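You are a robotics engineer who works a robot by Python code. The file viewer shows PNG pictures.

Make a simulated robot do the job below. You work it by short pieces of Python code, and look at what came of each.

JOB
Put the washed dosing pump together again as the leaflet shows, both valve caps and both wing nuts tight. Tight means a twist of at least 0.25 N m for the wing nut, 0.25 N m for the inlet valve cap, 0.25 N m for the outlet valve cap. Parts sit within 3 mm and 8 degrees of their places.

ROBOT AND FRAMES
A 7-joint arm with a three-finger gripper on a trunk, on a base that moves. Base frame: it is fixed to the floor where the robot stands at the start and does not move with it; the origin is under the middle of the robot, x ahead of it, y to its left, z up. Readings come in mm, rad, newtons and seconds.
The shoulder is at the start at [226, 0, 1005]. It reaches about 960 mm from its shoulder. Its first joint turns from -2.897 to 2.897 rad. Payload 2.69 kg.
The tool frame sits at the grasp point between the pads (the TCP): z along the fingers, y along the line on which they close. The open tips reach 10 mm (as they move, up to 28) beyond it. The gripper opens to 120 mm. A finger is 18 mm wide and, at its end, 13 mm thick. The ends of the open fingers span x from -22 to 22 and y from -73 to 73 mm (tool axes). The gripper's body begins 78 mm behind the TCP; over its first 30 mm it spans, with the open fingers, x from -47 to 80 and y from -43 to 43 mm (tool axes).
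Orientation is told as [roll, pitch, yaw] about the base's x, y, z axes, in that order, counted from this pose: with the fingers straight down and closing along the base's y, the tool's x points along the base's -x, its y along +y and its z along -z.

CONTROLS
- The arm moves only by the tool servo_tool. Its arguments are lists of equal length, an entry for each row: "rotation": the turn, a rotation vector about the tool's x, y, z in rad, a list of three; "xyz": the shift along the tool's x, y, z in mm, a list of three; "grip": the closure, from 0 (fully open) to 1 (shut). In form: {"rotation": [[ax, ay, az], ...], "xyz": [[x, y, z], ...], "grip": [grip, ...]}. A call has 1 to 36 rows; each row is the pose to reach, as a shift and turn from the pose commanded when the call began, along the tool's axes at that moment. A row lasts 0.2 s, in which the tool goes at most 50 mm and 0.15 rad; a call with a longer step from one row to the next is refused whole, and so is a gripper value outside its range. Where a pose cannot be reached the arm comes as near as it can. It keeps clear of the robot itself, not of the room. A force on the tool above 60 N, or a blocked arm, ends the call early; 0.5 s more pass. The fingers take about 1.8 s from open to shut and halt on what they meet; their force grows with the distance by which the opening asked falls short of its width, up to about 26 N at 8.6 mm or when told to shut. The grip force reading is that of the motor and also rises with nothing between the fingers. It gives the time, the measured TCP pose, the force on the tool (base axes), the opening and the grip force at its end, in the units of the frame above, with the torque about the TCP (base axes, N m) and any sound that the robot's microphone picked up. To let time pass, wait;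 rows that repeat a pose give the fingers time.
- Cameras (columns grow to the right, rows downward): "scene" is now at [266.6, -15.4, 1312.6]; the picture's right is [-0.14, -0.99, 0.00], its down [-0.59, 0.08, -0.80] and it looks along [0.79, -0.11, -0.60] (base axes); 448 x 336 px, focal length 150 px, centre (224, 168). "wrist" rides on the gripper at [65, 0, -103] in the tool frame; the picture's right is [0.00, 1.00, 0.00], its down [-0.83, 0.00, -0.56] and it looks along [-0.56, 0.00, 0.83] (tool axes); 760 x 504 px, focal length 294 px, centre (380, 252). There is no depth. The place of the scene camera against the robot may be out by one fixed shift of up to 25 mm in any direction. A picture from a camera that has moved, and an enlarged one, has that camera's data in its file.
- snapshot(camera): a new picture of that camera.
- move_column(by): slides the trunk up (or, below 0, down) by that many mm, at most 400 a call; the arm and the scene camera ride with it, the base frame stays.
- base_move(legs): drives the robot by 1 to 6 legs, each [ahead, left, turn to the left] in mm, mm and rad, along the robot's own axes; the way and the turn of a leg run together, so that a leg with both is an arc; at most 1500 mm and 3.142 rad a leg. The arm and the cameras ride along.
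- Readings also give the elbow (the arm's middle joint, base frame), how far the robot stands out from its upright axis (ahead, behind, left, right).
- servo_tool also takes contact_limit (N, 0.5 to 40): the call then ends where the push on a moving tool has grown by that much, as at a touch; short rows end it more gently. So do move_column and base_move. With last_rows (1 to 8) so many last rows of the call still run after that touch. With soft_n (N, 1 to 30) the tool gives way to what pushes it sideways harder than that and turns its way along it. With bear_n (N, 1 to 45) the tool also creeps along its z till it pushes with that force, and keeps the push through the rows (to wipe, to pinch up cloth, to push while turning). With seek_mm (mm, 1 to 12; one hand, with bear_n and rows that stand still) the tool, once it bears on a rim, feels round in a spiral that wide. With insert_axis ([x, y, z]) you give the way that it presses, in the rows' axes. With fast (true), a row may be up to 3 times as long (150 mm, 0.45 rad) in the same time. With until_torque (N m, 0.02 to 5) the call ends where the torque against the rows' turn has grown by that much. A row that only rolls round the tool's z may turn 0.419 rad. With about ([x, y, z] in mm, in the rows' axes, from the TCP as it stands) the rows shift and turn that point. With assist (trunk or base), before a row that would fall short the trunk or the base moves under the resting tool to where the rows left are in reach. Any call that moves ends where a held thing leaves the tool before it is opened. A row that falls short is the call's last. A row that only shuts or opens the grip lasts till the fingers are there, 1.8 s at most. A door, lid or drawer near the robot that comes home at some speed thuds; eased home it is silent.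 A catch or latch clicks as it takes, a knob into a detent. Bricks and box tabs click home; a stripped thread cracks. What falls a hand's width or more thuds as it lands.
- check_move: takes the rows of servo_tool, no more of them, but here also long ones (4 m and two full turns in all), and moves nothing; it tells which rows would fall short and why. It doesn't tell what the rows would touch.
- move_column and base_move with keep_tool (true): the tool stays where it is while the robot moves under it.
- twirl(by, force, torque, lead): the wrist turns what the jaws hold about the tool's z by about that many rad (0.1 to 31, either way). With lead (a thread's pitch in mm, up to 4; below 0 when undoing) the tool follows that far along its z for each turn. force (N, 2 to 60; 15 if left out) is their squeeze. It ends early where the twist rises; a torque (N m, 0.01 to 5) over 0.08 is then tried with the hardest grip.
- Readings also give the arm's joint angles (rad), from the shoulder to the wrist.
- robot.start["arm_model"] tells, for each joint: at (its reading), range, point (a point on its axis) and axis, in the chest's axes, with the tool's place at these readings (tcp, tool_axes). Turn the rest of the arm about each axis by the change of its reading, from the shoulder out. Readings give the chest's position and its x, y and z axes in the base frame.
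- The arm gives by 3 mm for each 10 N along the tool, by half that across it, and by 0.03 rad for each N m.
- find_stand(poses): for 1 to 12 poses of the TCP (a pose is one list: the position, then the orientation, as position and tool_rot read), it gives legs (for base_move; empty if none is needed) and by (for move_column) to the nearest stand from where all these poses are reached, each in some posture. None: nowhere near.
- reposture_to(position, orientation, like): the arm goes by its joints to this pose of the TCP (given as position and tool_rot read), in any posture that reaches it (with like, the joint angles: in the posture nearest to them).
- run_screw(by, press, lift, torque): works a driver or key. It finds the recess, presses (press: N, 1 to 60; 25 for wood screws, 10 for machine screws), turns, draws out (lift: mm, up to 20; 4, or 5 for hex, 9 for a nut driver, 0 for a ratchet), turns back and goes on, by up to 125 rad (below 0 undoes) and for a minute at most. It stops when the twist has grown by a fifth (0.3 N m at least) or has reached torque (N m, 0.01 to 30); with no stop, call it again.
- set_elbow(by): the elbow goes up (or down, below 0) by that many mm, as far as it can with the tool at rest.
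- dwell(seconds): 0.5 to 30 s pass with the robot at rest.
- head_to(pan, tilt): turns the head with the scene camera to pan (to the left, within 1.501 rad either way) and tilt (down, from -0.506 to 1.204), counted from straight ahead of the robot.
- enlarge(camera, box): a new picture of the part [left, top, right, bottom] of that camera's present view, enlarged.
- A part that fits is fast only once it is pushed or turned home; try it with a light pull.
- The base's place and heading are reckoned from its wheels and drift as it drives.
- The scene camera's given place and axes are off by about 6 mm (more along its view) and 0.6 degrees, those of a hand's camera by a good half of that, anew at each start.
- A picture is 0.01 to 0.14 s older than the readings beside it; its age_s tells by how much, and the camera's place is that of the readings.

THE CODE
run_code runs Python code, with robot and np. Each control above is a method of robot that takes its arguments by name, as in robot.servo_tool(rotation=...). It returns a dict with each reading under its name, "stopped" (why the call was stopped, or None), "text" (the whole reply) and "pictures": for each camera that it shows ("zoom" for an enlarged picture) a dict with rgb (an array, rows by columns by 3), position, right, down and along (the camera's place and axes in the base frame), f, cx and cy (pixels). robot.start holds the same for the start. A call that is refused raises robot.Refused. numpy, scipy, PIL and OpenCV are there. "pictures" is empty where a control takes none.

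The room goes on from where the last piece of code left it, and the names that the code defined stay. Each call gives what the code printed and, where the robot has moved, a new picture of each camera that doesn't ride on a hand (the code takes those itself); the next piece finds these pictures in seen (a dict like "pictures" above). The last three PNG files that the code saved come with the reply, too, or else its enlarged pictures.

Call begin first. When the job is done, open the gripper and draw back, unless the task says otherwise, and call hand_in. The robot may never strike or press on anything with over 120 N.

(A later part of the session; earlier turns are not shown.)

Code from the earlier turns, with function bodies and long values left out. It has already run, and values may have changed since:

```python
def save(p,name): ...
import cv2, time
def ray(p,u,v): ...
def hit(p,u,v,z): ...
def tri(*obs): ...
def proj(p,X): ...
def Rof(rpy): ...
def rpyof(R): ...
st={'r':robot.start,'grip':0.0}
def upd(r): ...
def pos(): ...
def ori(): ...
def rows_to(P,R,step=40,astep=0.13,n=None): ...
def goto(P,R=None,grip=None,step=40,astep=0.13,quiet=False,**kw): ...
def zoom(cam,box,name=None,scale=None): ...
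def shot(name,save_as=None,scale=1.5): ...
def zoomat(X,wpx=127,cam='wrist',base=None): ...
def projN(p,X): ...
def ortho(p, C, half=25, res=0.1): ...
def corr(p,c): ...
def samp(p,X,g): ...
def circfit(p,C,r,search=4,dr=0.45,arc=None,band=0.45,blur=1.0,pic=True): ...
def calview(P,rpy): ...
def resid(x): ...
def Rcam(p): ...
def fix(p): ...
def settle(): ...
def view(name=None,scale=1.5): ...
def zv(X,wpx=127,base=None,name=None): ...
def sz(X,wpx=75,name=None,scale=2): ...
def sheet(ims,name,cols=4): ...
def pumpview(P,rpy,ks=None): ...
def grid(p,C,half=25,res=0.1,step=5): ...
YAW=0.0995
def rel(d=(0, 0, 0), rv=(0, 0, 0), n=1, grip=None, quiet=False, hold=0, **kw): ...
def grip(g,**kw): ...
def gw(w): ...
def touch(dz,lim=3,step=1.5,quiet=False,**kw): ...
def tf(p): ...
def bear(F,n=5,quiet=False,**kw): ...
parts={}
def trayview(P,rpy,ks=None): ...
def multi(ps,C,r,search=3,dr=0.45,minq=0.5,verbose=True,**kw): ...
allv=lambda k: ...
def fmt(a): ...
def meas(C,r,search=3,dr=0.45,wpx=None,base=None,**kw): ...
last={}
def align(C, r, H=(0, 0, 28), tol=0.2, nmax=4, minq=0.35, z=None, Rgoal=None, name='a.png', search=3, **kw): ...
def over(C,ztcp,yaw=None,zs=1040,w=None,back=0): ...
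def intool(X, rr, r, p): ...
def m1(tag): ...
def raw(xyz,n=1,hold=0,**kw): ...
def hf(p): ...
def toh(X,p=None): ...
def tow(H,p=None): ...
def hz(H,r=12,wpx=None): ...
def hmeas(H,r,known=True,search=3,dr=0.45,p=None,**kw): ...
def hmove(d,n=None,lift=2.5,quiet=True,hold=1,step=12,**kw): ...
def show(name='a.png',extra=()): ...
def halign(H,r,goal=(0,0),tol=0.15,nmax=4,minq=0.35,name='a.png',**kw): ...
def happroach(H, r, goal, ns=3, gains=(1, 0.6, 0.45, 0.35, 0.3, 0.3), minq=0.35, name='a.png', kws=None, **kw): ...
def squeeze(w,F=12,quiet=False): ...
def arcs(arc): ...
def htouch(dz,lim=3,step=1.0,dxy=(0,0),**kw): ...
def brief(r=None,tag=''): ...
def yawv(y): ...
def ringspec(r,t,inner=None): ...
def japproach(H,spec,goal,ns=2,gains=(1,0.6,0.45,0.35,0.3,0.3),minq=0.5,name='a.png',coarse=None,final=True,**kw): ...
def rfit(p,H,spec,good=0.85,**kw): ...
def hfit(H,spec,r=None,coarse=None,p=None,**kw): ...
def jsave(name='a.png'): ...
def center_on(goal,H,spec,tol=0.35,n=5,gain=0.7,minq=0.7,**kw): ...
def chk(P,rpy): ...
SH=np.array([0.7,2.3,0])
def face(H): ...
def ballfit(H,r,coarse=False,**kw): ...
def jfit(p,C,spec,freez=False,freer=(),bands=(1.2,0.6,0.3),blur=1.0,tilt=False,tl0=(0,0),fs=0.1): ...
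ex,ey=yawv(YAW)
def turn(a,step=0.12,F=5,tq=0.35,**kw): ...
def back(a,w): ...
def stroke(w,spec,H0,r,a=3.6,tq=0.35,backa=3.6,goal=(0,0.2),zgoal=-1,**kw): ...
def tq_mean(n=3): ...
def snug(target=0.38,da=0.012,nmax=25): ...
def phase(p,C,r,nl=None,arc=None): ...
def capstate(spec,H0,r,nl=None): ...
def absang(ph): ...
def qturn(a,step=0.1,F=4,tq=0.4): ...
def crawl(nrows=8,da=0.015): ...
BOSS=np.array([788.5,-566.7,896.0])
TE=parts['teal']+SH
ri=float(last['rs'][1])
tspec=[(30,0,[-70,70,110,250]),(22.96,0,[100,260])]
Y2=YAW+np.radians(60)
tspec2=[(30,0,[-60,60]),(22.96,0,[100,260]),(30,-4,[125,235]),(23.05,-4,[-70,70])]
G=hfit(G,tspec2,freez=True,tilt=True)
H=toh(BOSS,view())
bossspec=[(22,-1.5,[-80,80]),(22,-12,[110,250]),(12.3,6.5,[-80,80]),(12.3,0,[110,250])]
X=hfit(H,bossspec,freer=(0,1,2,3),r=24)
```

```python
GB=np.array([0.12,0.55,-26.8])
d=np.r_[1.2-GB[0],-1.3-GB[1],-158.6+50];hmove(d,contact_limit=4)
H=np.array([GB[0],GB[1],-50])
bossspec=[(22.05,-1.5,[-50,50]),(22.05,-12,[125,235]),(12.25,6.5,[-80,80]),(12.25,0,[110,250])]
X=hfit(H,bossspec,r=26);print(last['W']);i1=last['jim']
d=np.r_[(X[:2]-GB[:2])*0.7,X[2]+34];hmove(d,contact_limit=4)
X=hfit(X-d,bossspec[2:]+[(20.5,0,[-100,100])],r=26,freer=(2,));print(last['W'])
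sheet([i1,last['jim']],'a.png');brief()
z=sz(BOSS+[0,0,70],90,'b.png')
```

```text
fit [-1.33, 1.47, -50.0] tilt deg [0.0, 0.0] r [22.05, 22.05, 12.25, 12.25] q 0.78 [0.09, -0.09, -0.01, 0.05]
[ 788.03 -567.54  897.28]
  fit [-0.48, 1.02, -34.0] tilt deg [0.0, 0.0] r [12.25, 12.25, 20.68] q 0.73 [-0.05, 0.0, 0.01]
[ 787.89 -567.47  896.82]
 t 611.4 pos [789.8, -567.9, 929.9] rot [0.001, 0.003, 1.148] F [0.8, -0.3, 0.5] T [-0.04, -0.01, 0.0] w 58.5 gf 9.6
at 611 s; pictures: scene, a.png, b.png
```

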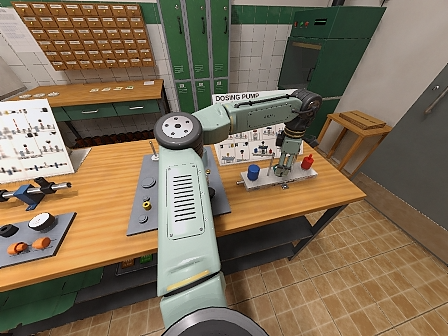

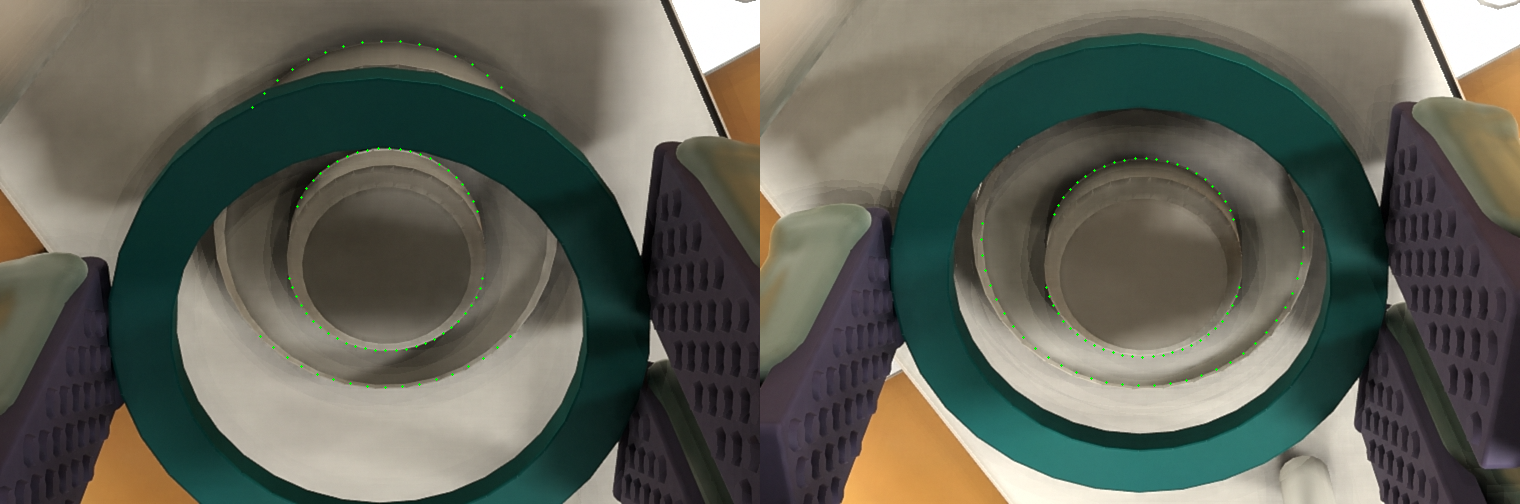

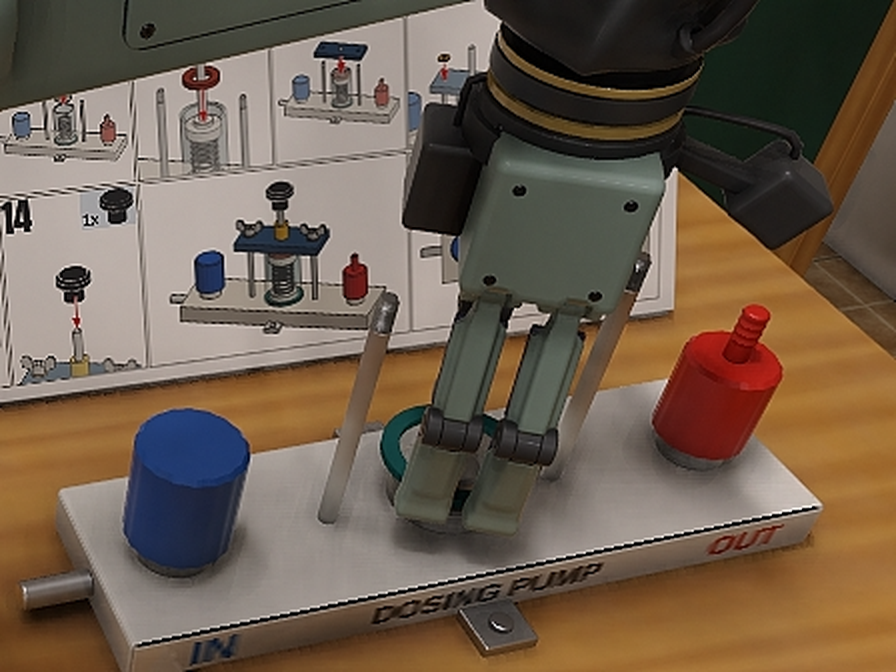

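```python
hmove([-0.55,0.4,-5],n=3,contact_limit=3)
X=hfit([0,0.6,-29],bossspec[2:]+[(20.6,0,[-100,100])],r=26);print(last['W'])
e=(X[:2]-GB[:2])*0.5
hmove([e[0],e[1],-3.5],n=3,contact_limit=3,quiet=False)
htouch(12,3)
G2=hfit(G,tspec2[:2],freez=True,tilt=True);print(last['W']);jsave()
z=sz(BOSS+[0,0,70],90,'b.png')
```

```text
fit [0.15, 0.07, -29.0] tilt deg [0.0, 0.0] r [12.25, 12.25, 20.6] q 0.54 [-0.02, -0.01, 0.08]
[ 788.43 -567.48  896.34]
 t 613.3 pos [789.0, -568.7, 921.7] rot [0.001, 0.003, 1.148] F [-0.3, -0.4, 0.3] T [0.03, -0.02, 0.01] w 58.5 gf 9.1 
 t 615.8 pos [788.8, -567.4, 914.6] rot [0.001, 0.003, 1.148] F [0.5, -0.2, 0.3] T [0.01, 0.01, 0.0] w 58.5 gf 9.4 STOP:stopped in row 10: the force on the tool changed by as much as was asked
  fit [-0.18, 0.43, -25.46] tilt deg [-0.68, -3.71] r [30.0, 22.96] q 0.44 [-0.0, 0.0]
[ 788.06 -567.4   889.52]
at 616 s; pictures: scene, a.png, b.png
```

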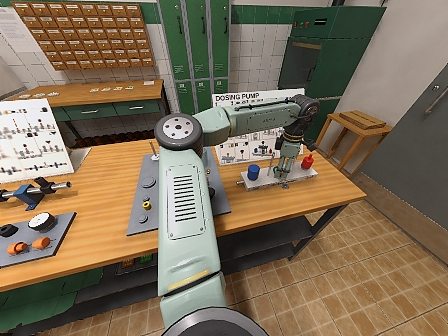

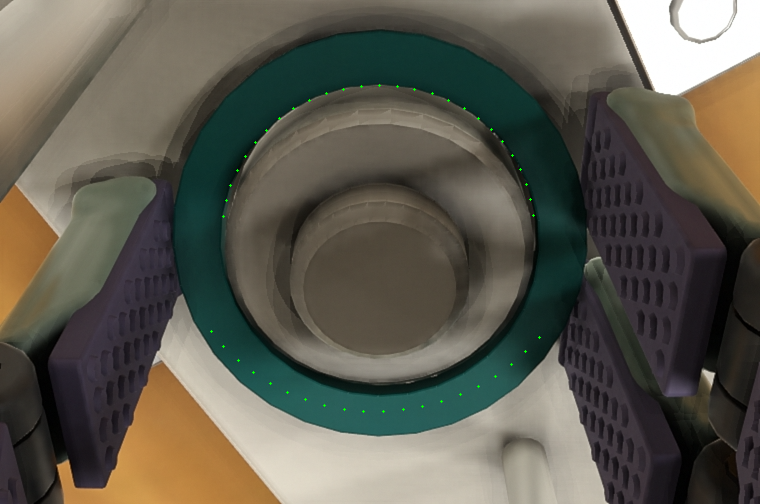

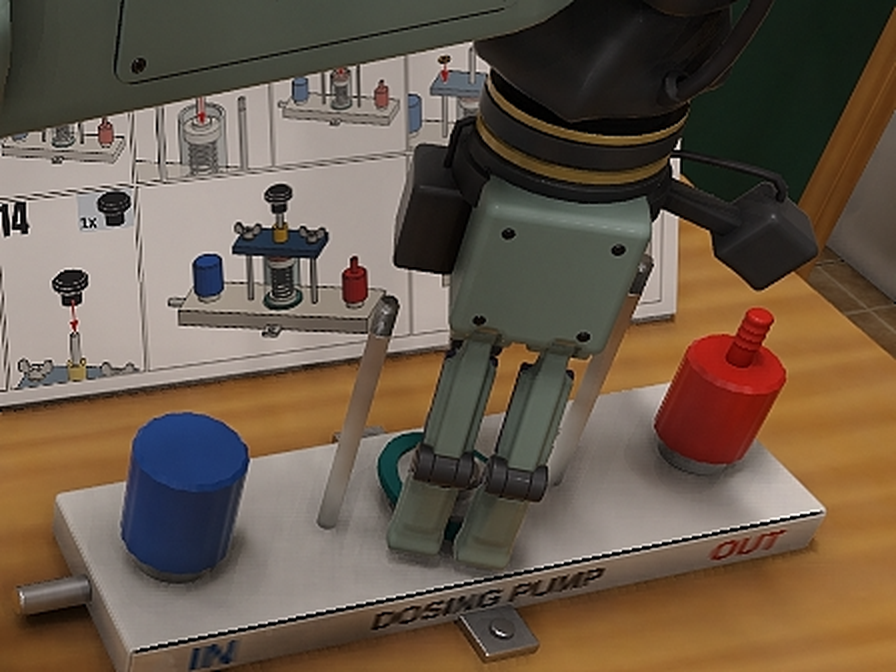

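```python
p=last['p']
for tl in (0,-0.05,-0.1):
    G2=hfit([0,0.4,-22],[(30,0,[-60,60,130,230]),(22.96,0,[100,260])],p=p,freez=True,tilt=True,tl0=(0,tl));print(last['W'])
jsave()
```

```text
fit [-0.27, 0.47, -23.86] tilt deg [-1.29, -9.66] r [30.0, 22.96] q 0.53 [0.02, -0.01]
[ 787.99 -567.46  891.12]
  fit [-0.66, 0.52, -22.18] tilt deg [1.47, -12.58] r [30.0, 22.96] q 0.89 [-0.0, -0.0]
[ 787.78 -567.78  892.81]
  fit [-0.65, 0.52, -22.19] tilt deg [1.46, -12.62] r [30.0, 22.96] q 0.9 [-0.0, -0.0]
[ 787.78 -567.78  892.79]
at 616 s; pictures: a.png
```

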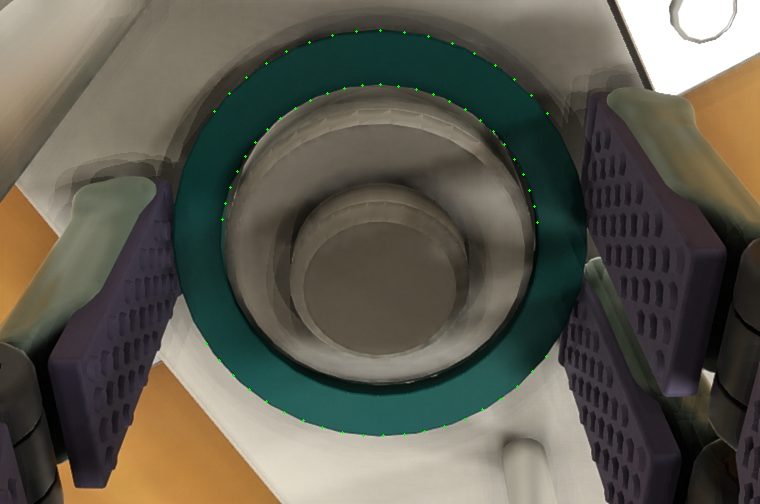

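```python
hmove([0.7,0,0],lift=1.5,contact_limit=4,quiet=False)
G2=hfit(G2,[(30,0,[-60,60,130,230]),(22.96,0,[100,260])],freez=True,tilt=True,tl0=last['tl']);print(last['W'])
grip(gw(67),n=2)
hmove([0,0,15],n=3)
p=hz([0,0,-40],31)
for tl in (0,-0.1,-0.2):
    G3=hfit([0,0.4,-41-tl*22],[(30,0,[-60,60,130,230]),(22.96,0,[100,260])],p=p,freez=True,tilt=True,tl0=(0,tl));print(last['W'])
    if last['jq']>0.8: break
jsave()
```

```text
t 616.6 pos [790.1, -567.2, 915.1] rot [0.001, 0.003, 1.148] F [-0.6, 1.0, 1.2] T [-0.01, 0.02, 0.01] w 58.5 gf 9.1 
  fit [-0.64, 0.5, -22.19] tilt deg [1.55, -12.62] r [30.0, 22.96] q 0.92 [0.0, 0.0]
[ 788.58 -567.4   892.83]
 t 617.4 pos [790.1, -567.2, 915.1] rot [0.001, 0.003, 1.148] F [1.0, 0.3, -0.1] T [0.0, 0.01, 0.0] w 67.2 gf 0.1 
    mean force: [0.2, 0.12, 0.0]
  fit [1.77, 0.66, -44.02] tilt deg [0.47, -0.55] r [30.0, 22.96] q 0.73 [-0.02, 0.01]
[ 788.95 -566.12  885.8 ]
  fit [2.03, 0.44, -42.17] tilt deg [-0.72, -11.94] r [30.0, 22.96] q 0.58 [-0.01, 0.02]
[ 789.26 -565.96  887.65]
  fit [1.1, -0.16, -38.87] tilt deg [9.49, -20.81] r [30.0, 22.96] q 0.53 [0.02, -0.01]
[ 789.44 -567.04  890.95]
at 618 s; pictures: scene, a.png
```

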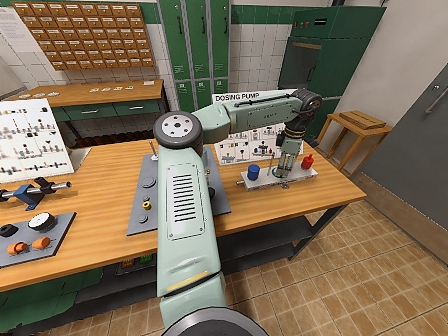

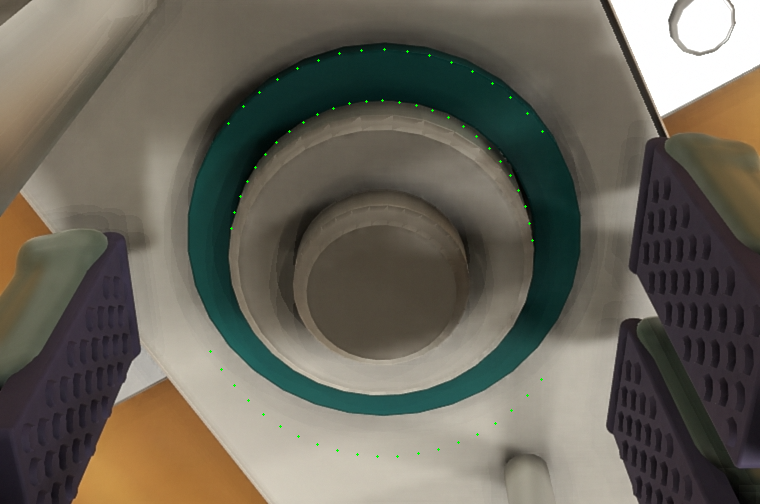

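```python
G3=hfit([1.2,0.6,-42],[(30,0,[-100,100]),(30,-4,[125,235])],p=p,freez=True,tilt=True);print(last['W']);i1=last['jim']
hmove([0,0,130],n=8)
goto([770,-400,1055],[0,0,YAW],grip=gw(44),quiet=True)
SP=np.array([782.3,-259.8,917])+SH
over(SP,990,zs=1040);settle();ps1=zv(SP+[0,0,-12],150)
goto(pos()+[-50,0,0],quiet=True);settle();ps2=zv(SP+[0,0,-12],150)
sheet([cv2.resize(i1,(500,332))]+[grid(p,SP*[1,1,0]+[0,0,z],25,0.1) for z in (917,) for p in (ps1,ps2)]+[cv2.resize(ps2['rgb'],(500,332))]+[grid(p,SP*[1,1,0]+[0,0,z],25,0.1) for z in (871,) for p in (ps1,ps2)],'a.png',3)
```

```text
fit [1.82, 0.78, -43.96] tilt deg [-0.01, -0.25] r [30.0, 30.0] q 0.97 [-0.0, -0.0]
[ 788.86 -566.03  885.86]
at 626 s; pictures: scene, a.png
```

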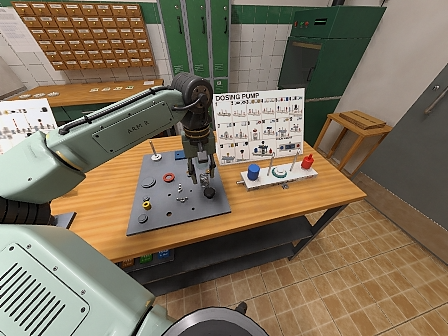

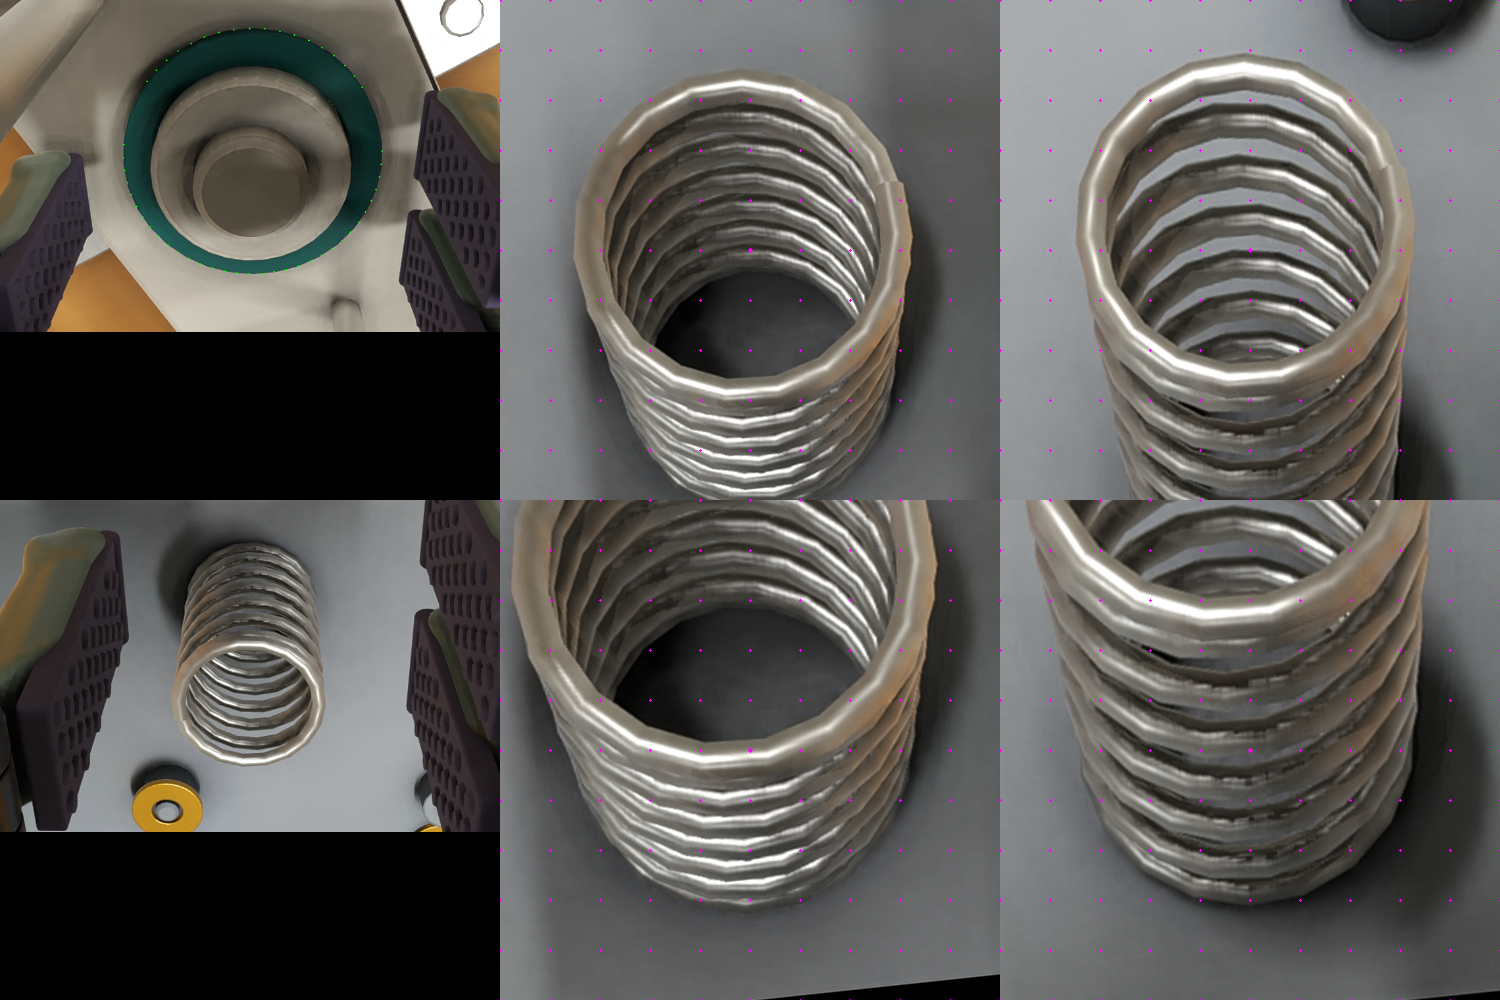

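```python
SP=np.array([SP[0]+0.3,SP[1]+0.5,918.7])
goto([SP[0],SP[1],962],[0,0,YAW],quiet=True);settle()
H=toh(SP,view());print(H)
sspec=[(16.25,0,[-95,95]),(13.3,0,[85,275]),(16.25,-47.3,[130,230])]
X=hfit(H,sspec,p=hz(H+[0,0,-15],26),fs=0.25,freer=(0,1,2));print(last['W']);i1=last['jim']
sspec=[(float(r),s[1],s[2]) for r,s in zip(last['rs'],sspec)]
hmove([X[0],X[1]-0.3,X[2]+4],n=6,contact_limit=4,quiet=False)
grip(gw(37),quiet=True);squeeze(31.5,15)
hmove([0,0,30],n=5,quiet=False)
G=hfit([0,0.3,-4],sspec,p=hz([0,0,-18],32),fs=0.25,freez=True,tilt=True);sheet([i1,last['jim']],'a.png')
```

```text
[  0.45  -0.45 -43.73]
  fit [0.42, -0.85, -43.73] tilt deg [0.0, 0.0] r [16.74, 13.62, 15.98] q 0.81 [-0.01, -0.0, -0.0]
[ 783.31 -257.4   918.7 ]
 t 629.9 pos [782.3, -257.0, 922.0] rot [0.0, -0.005, 0.095] F [0.3, 0.7, 0.3] T [-0.03, 0.02, 0.01] w 44.5 gf 0.1 
 t 631.4 pos [782.2, -257.1, 922.0] rot [0.0, -0.005, 0.095] F [-0.2, 0.4, -0.2] T [0.04, -0.02, -0.01] w 31.5 gf 12.1 
    mean force: [0.06, -0.07, 0.17]
 t 632.8 pos [782.0, -257.0, 952.5] rot [0.0, -0.005, 0.095] F [-0.2, -0.3, -0.9] T [-0.02, -0.01, 0.0] w 31.5 gf 11.8 
  fit [1.56, 0.55, -3.82] tilt deg [0.02, -1.25] r [16.74, 13.62, 15.98] q 0.74 [-0.01, 0.0, -0.02]
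at 633 s; pictures: scene, a.png
```

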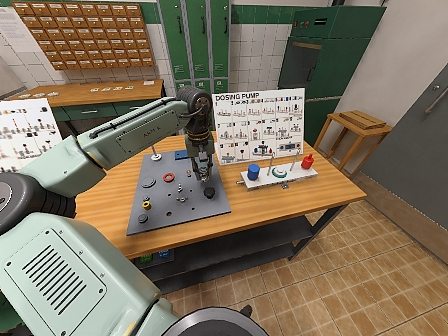

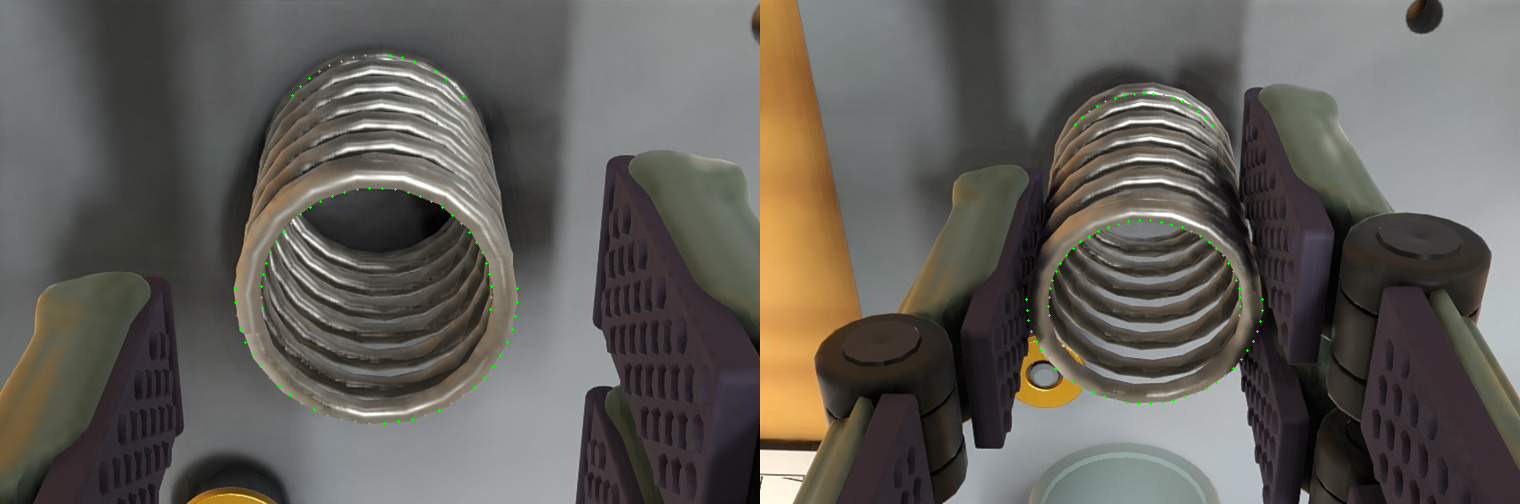

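```python
goto([782,-257,1070],quiet=True)
goto([775,-450,1075],[0,0,Y2],quiet=True)
ex2,ey2=yawv(Y2)
goto(BOSS*[1,1,0]+[0,0,1075]+ex2*8,[0,0,Y2],quiet=True)
goto(BOSS*[1,1,0]+[0,0,1020]+ex2*8,[0,0,Y2],quiet=True);settle()
sspec=[(16.35,0,[-60,60]),(13.3,0,[110,250]),(16.35,-50.5,[135,225])]
p=hz([0,0,-18],32)
G=hfit([0,0.5,-1],sspec[:2],p=p,fs=0.25,freez=True)
G=hfit(G,sspec,p=p,fs=0.25,freez=True,tilt=True);i1=last['jim']
H=toh(BOSS,view());print(H)
X=hfit(H+[0,0,-10],[(30,0,[70,130,230,290]),(30,-4,[130,230])],r=30,freez=True);print(last['W'])
X=hfit(H,[(12.25,6.5,[-80,80]),(12.25,0,[110,250])],p=last['p']);print(last['W'])
sheet([i1,last['jim']],'a.png');brief()
```

```text
fit [-0.24, 0.56, -0.73] tilt deg [0.0, 0.0] r [16.35, 13.3] q 0.92 [-0.02, 0.0]
  fit [0.35, 0.54, -1.76] tilt deg [0.09, -1.22] r [16.35, 13.3, 16.35] q 0.9 [-0.02, 0.01, -0.01]
[  -7.79    0.29 -124.36]
  fit [-7.27, 0.84, -133.92] tilt deg [0.0, 0.0] r [30.0, 30.0] q 0.92 [0.0, -0.02]
[ 788.2  -566.02  886.44]
  fit [-8.43, 0.33, -124.36] tilt deg [0.0, 0.0] r [12.25, 12.25] q 0.64 [0.06, 0.06]
[ 788.21 -567.26  896.  ]
 t 638.7 pos [791.7, -559.3, 1020.4] rot [0.0, 0.002, 1.148] F [-0.4, 0.8, -1.3] T [0.02, 0.02, -0.02] w 31.5 gf 12.0 
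    mean force: [0.0, 0.1, -0.56]
at 639 s; pictures: scene, a.png
```

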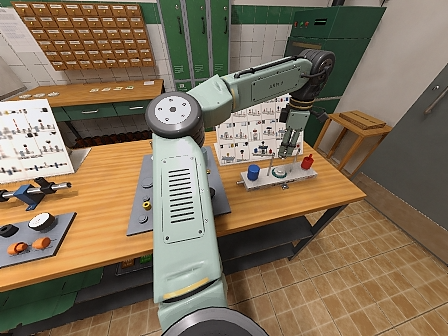

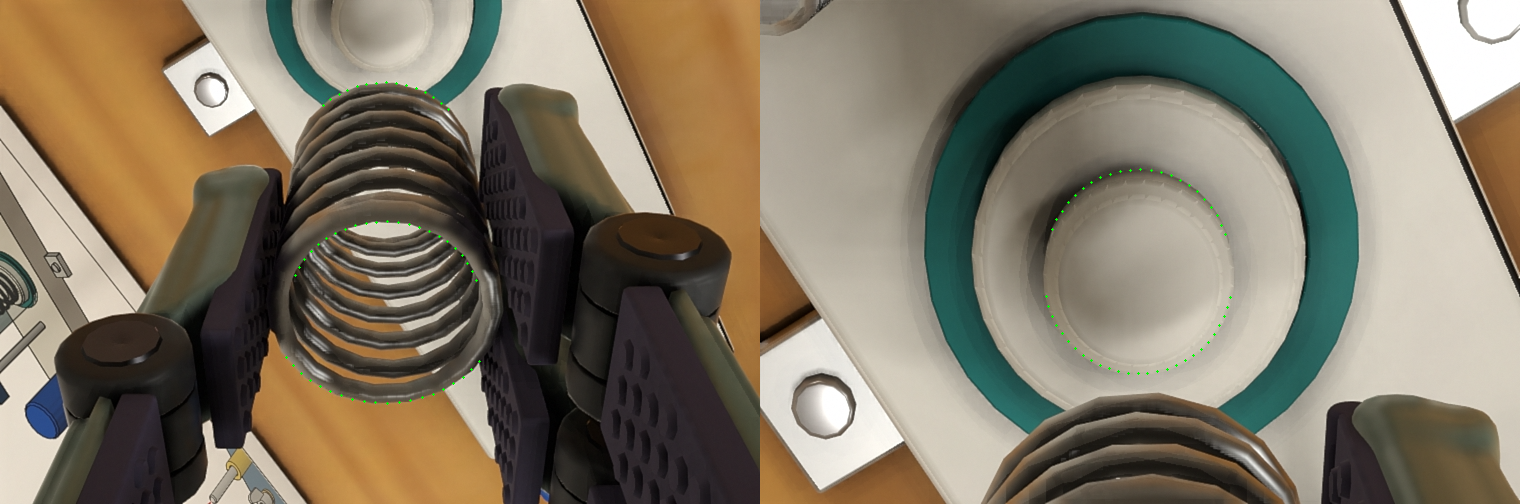

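```python
GB=np.array([0.5,0.58,-52.0])
Xring=np.array([-7.27,0.84,-133.92]);off=np.array([-8.15,0.35])-Xring[:2]
d=np.r_[np.array([-8.15,0.35])-GB[:2],-57];hmove(d,contact_limit=4)
Xr=hfit(Xring-d,[(30,0,[100,130,230,260]),(30,-4,[130,230])],r=30,freez=True);print(last['W']);i1=last['jim']
e=Xr[:2]+off-GB[:2];print(e)
hmove([e[0]*.6,e[1]*.6,-4],n=2,contact_limit=3)
htouch(18,3)
G2=hfit(G,sspec[:2],p=hz([0,0,-18],32),fs=0.25,freez=True);print(tow(GB,last['p']))
sheet([i1,last['jim']],'a.png')
z=sz(BOSS+[0,0,20],50,'b.png',1.5)
```

```text
fit [0.18, 1.68, -76.13] tilt deg [0.0, 0.0] r [30.0, 30.0] q 0.81 [0.01, -0.03]
[ 789.71 -566.21  885.72]
[-1.2   0.61]
 t 645.8 pos [789.9, -569.1, 946.3] rot [0.0, 0.002, 1.148] F [0.4, -1.0, 0.0] T [0.02, -0.02, 0.01] w 31.5 gf 12.6 STOP:stopped in row 16: the force on the tool changed by as much as was asked
  fit [-0.63, 0.52, -0.29] tilt deg [0.0, 0.0] r [16.35, 13.3] q 0.93 [-0.03, 0.02]
[ 789.38 -568.17  894.78]
at 646 s; pictures: scene, a.png, b.png
```

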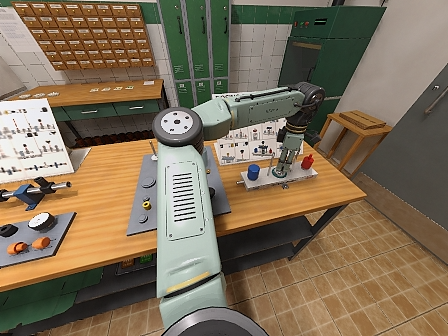

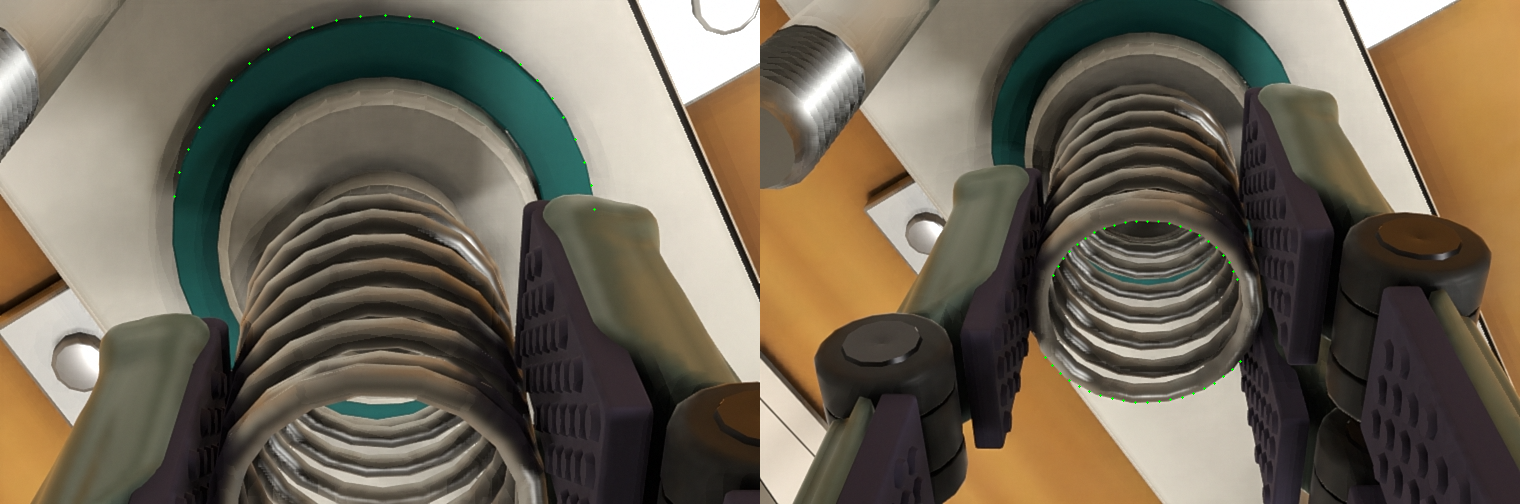

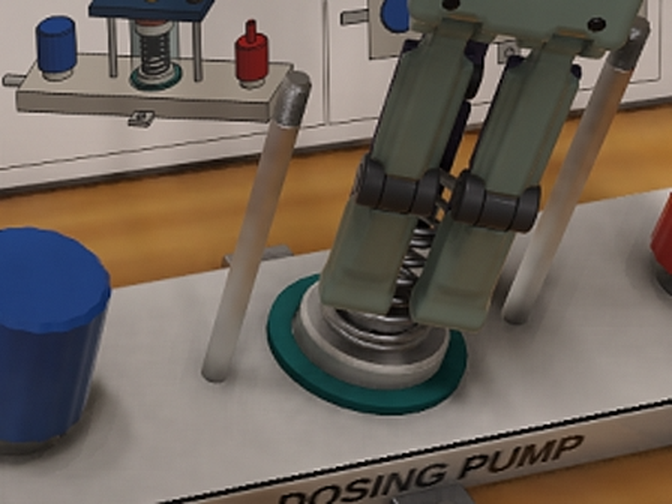

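```python
grip(gw(44),n=2,quiet=True)
hmove([0,0,45],n=5)
G2=hfit([-0.5,0.5,-45.5],sspec,p=hz([0,0,-60],32),fs=0.25,freez=True,tilt=True);print(last['W']);i1=last['jim']
hmove([0,0,70],n=5)
goto([780,-420,1060],[0,0,YAW],grip=gw(66),quiet=True)
BA=np.array([900.5,-253.3,952])+SH
goto([BA[0]-40,BA[1],1050],[0,0,YAW],quiet=True);settle();pa1=zv(BA+[0,0,-25],230);view('b.png')
goto([BA[0],BA[1],1020],[0,0,YAW],quiet=True);settle();pa2=zv(BA+[0,0,-25],230)
sheet([cv2.resize(i1,(500,332))]+[grid(p,BA,35,0.14) for p in (pa1,pa2)]+[cv2.resize(pa2['rgb'],(500,332))]+[grid(p,BA*[1,1,0]+[0,0,870],35,0.14) for p in (pa1,pa2)],'a.png',3)
```

```text
fit [0.3, -0.16, -45.89] tilt deg [-0.12, -1.5] r [16.35, 13.3, 16.35] q 0.74 [-0.0, -0.01, 0.01]
[ 788.67 -568.    945.99]
at 655 s; pictures: scene, b.png, a.png
```

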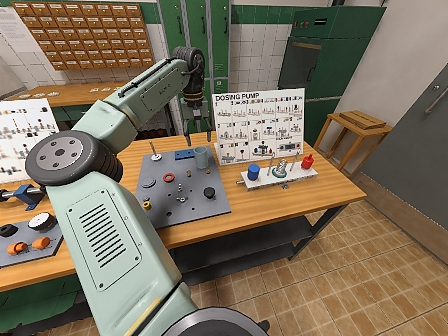

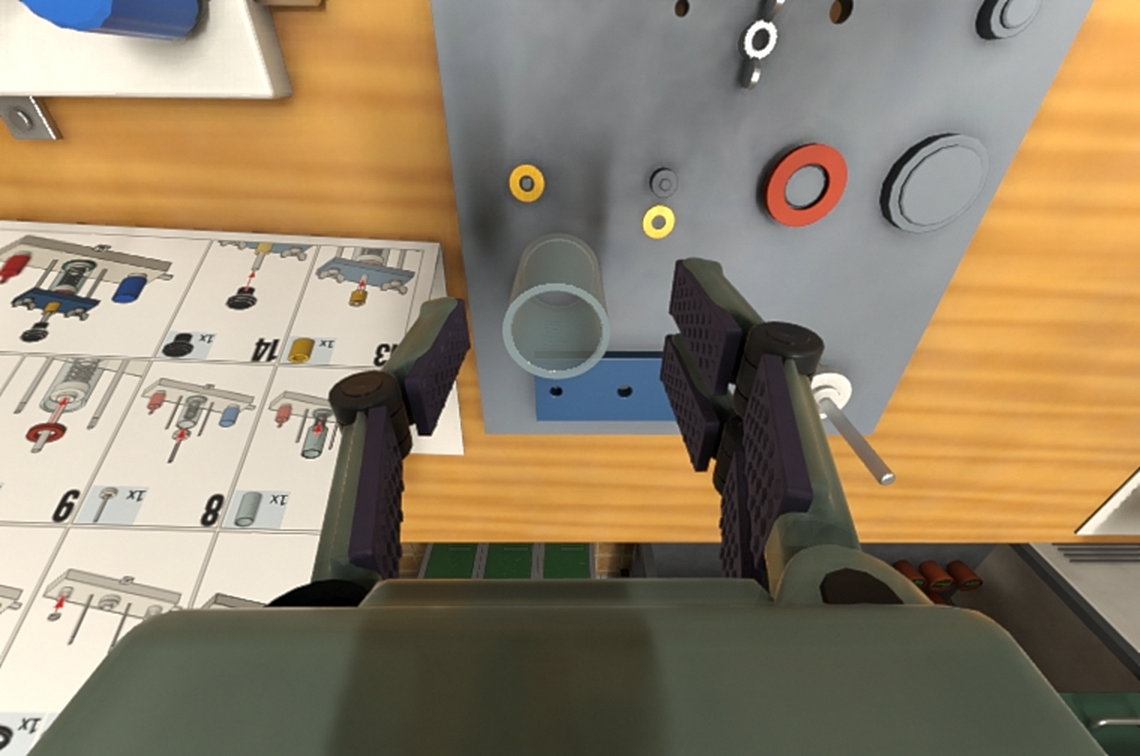

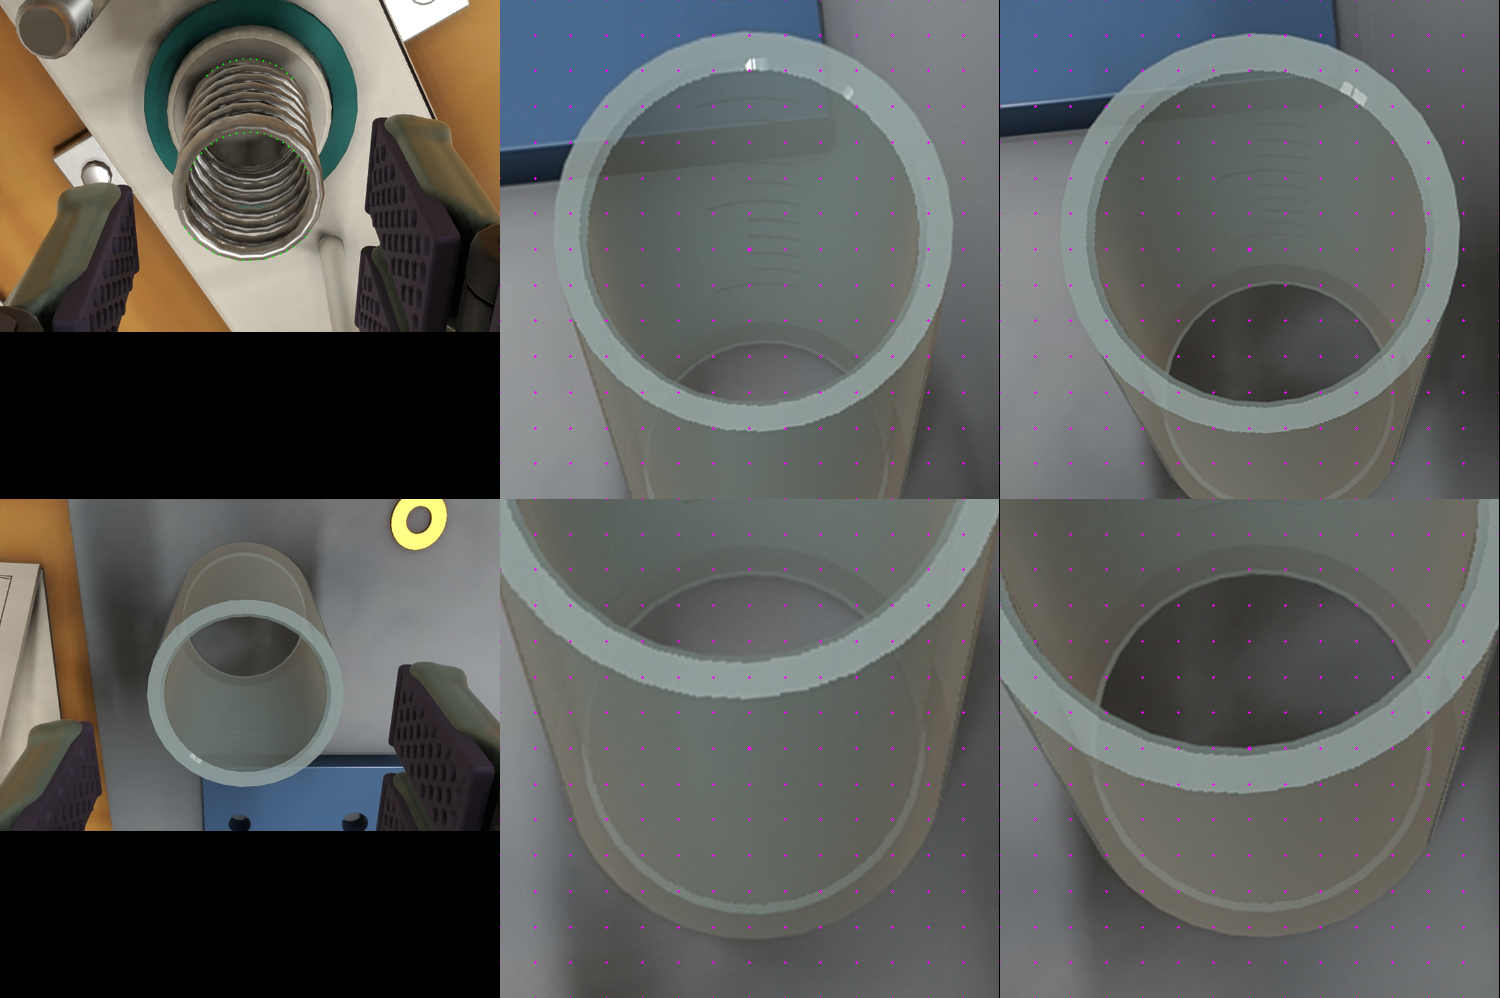

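```python
BA=np.array([BA[0]+1.0,BA[1]-1.2,955])
goto([BA[0],BA[1],995],[0,0,YAW],quiet=True);settle()
H=toh(BA,view());print(H)
aspec=[(27.5,0,None),(23.8,0,[100,260]),(27.5,-85,[125,235])]
X=hfit(H,aspec,p=hz(H+[0,0,-20],40),coarse=(27.5,0),freer=(0,1,2),fs=0.15);print(last['W']);i1=last['jim']
aspec=[(float(r),s[1],s[2]) for r,s in zip(last['rs'],aspec)]
hmove([X[0],X[1]-0.2,X[2]+2],n=6,contact_limit=4,quiet=False)
grip(gw(59),quiet=True);squeeze(54,20)
hmove([0,0,30],n=5,quiet=False)
aspec[0]=(aspec[0][0],0,[-60,60,120,240])
G=hfit([0,0.3,-2],aspec,p=hz([0,0,-22],46),fs=0.15,freez=True,tilt=True);sheet([i1,last['jim']],'a.png')
```

```text
[ -0.64  -0.31 -41.5 ]
  fit [-0.52, -0.25, -41.5] tilt deg [0.0, 0.0] r [27.56, 24.03, 27.58] q 0.99 [-0.0, -0.0, -0.0]
[ 902.31 -252.13  955.  ]
 t 658.2 pos [901.8, -251.5, 955.9] rot [0.0, 0.0, 0.097] F [-0.1, -1.0, -0.6] T [0.0, 0.0, 0.02] w 66.2 gf 0.1 
 t 660.0 pos [901.6, -251.9, 956.1] rot [0.0, 0.0, 0.097] F [0.3, 0.2, -0.1] T [0.0, 0.0, 0.0] w 54.3 gf 15.1 
    mean force: [-0.33, 0.19, -0.01]
 t 661.3 pos [902.1, -252.2, 985.2] rot [0.0, 0.0, 0.097] F [-0.5, -0.6, -0.4] T [0.01, -0.02, -0.01] w 54.3 gf 15.1 
  fit [0.64, 0.39, -1.48] tilt deg [-0.01, 0.03] r [27.56, 24.03, 27.58] q 0.99 [0.0, -0.0, -0.02]
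at 661 s; pictures: scene, a.png
```

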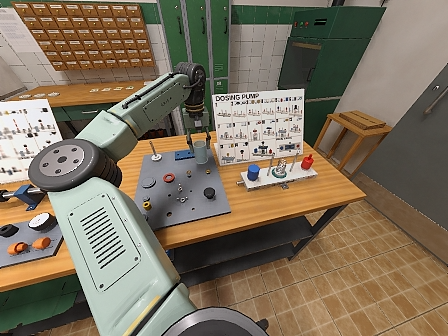

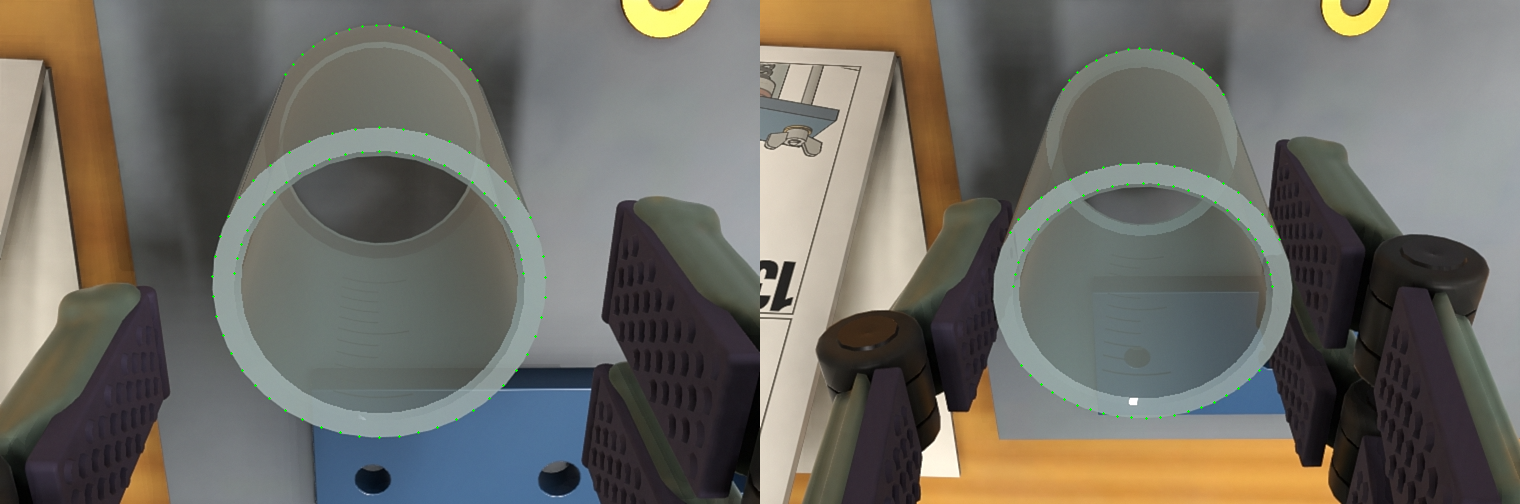

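```python
goto([890,-245,1055],quiet=True)
goto([740,-270,1060],[0,0,YAW],quiet=True)
goto([705,-420,1060],[0,0,Y2],quiet=True)
goto(BOSS*[1,1,0]+[0,0,1060]-ex*80,[0,0,Y2],quiet=True)
goto(BOSS*[1,1,0]+[0,0,1060],[0,0,Y2],step=20,contact_limit=6);settle()
G=hfit(G,aspec,p=hz([0,0,-22],46),fs=0.15,freez=True,tilt=True);i1=last['jim']
H=toh(BOSS,view());print(H)
Xr=hfit(H+[0.8,0.5,-10],[(30,0,[90,130,230,270]),(30,-4,[130,230])],r=30,freez=True);print(last['W'])
sheet([i1,last['jim']],'a.png');brief();print(st['r']['joint angles'])
```

```text
t 670.7 pos [788.5, -567.3, 1060.1] rot [0.0, 0.0, 1.15] F [0.2, 0.1, -0.6] T [-0.04, 0.0, 0.01] w 54.3 gf 15.6 
  fit [0.66, 0.38, -1.46] tilt deg [-0.05, 0.03] r [27.56, 24.03, 27.58] q 0.84 [0.0, -0.01, -0.0]
[   0.02    0.41 -163.59]
  fit [0.13, 0.81, -173.53] tilt deg [0.0, 0.0] r [30.0, 30.0] q 0.9 [0.0, -0.02]
[ 788.17 -566.44  886.06]
 t 671.2 pos [788.4, -567.2, 1060.2] rot [0.0, 0.0, 1.15] F [-0.1, 0.2, -0.1] T [-0.01, 0.0, -0.02] w 54.3 gf 15.1 
    mean force: [0.25, 0.11, -0.72]
[-0.056, 2.016, 1.405, 1.346, -1.981, -1.813, -2.429]
at 671 s; pictures: scene, a.png
```

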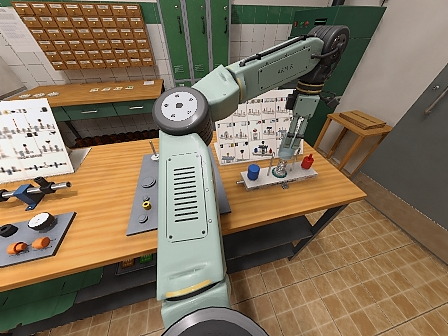

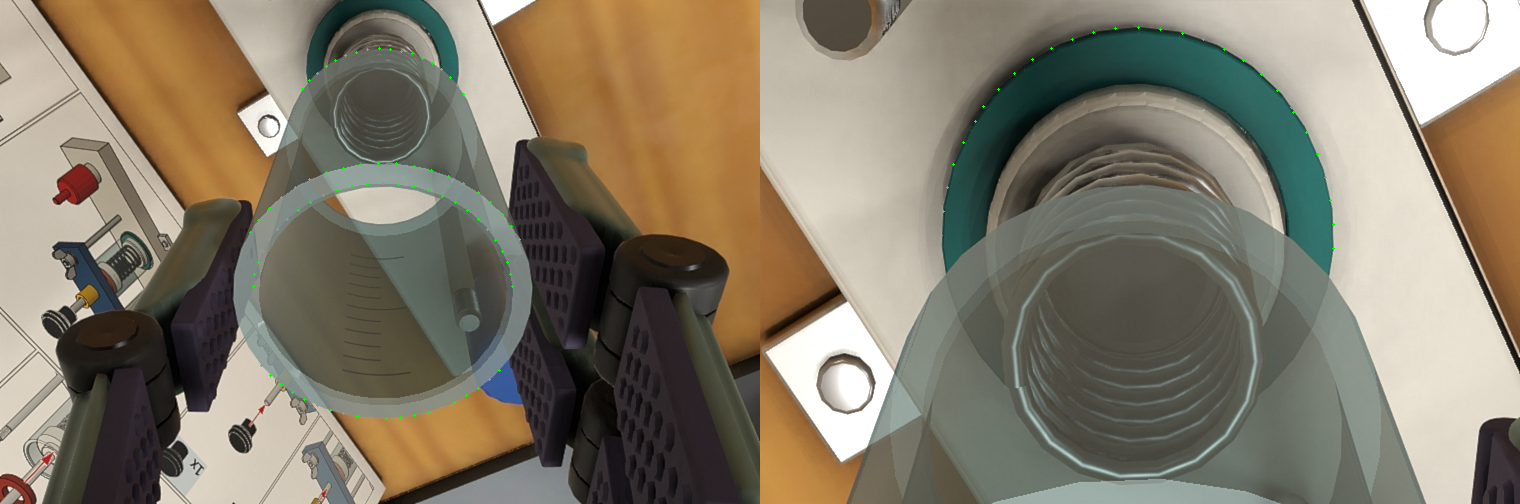

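```python
GB=np.array([0.62,0.31,-86.5])
d=np.r_[Xr[:2]+off-GB[:2],-66];hmove(d,step=8,contact_limit=4,quiet=False)
Xr=hfit(Xr-d,[(30,0,[110,130,230,250]),(30,-4,[130,230])],r=30);print(last['W']);i1=last['jim']
e=Xr[:2]+off-GB[:2];print(e)
hmove([e[0]*.7,e[1]*.7,-6],n=2,contact_limit=3)
htouch(19,3)
G2=hfit(G,aspec,p=hz([0,0,-22],46),fs=0.15,freez=True,tilt=True);print(last['W'])
sheet([i1,last['jim']],'a.png')
z=sz(BOSS+[0,0,20],50,'b.png',1.5)
```

```text
t 674.3 pos [788.8, -568.0, 993.9] rot [0.0, 0.002, 1.149] F [-0.3, -1.0, -1.4] T [-0.01, -0.02, 0.02] w 54.3 gf 15.5 
  fit [1.89, 1.0, -107.53] tilt deg [0.0, 0.0] r [30.0, 30.0] q 0.84 [0.01, -0.0]
[ 788.79 -566.15  886.94]
[0.39 0.2 ]
 t 679.2 pos [788.6, -568.7, 973.4] rot [-0.001, 0.002, 1.151] F [-0.1, -0.4, 0.1] T [0.01, 0.01, -0.01] w 54.3 gf 15.1 STOP:stopped in row 18: the force on the tool changed by as much as was asked
  fit [0.51, 0.38, -1.42] tilt deg [-0.04, -0.22] r [27.56, 24.03, 27.58] q 0.92 [-0.01, 0.0, 0.0]
[ 788.66 -567.69  971.13]
at 679 s; pictures: scene, a.png, b.png
```

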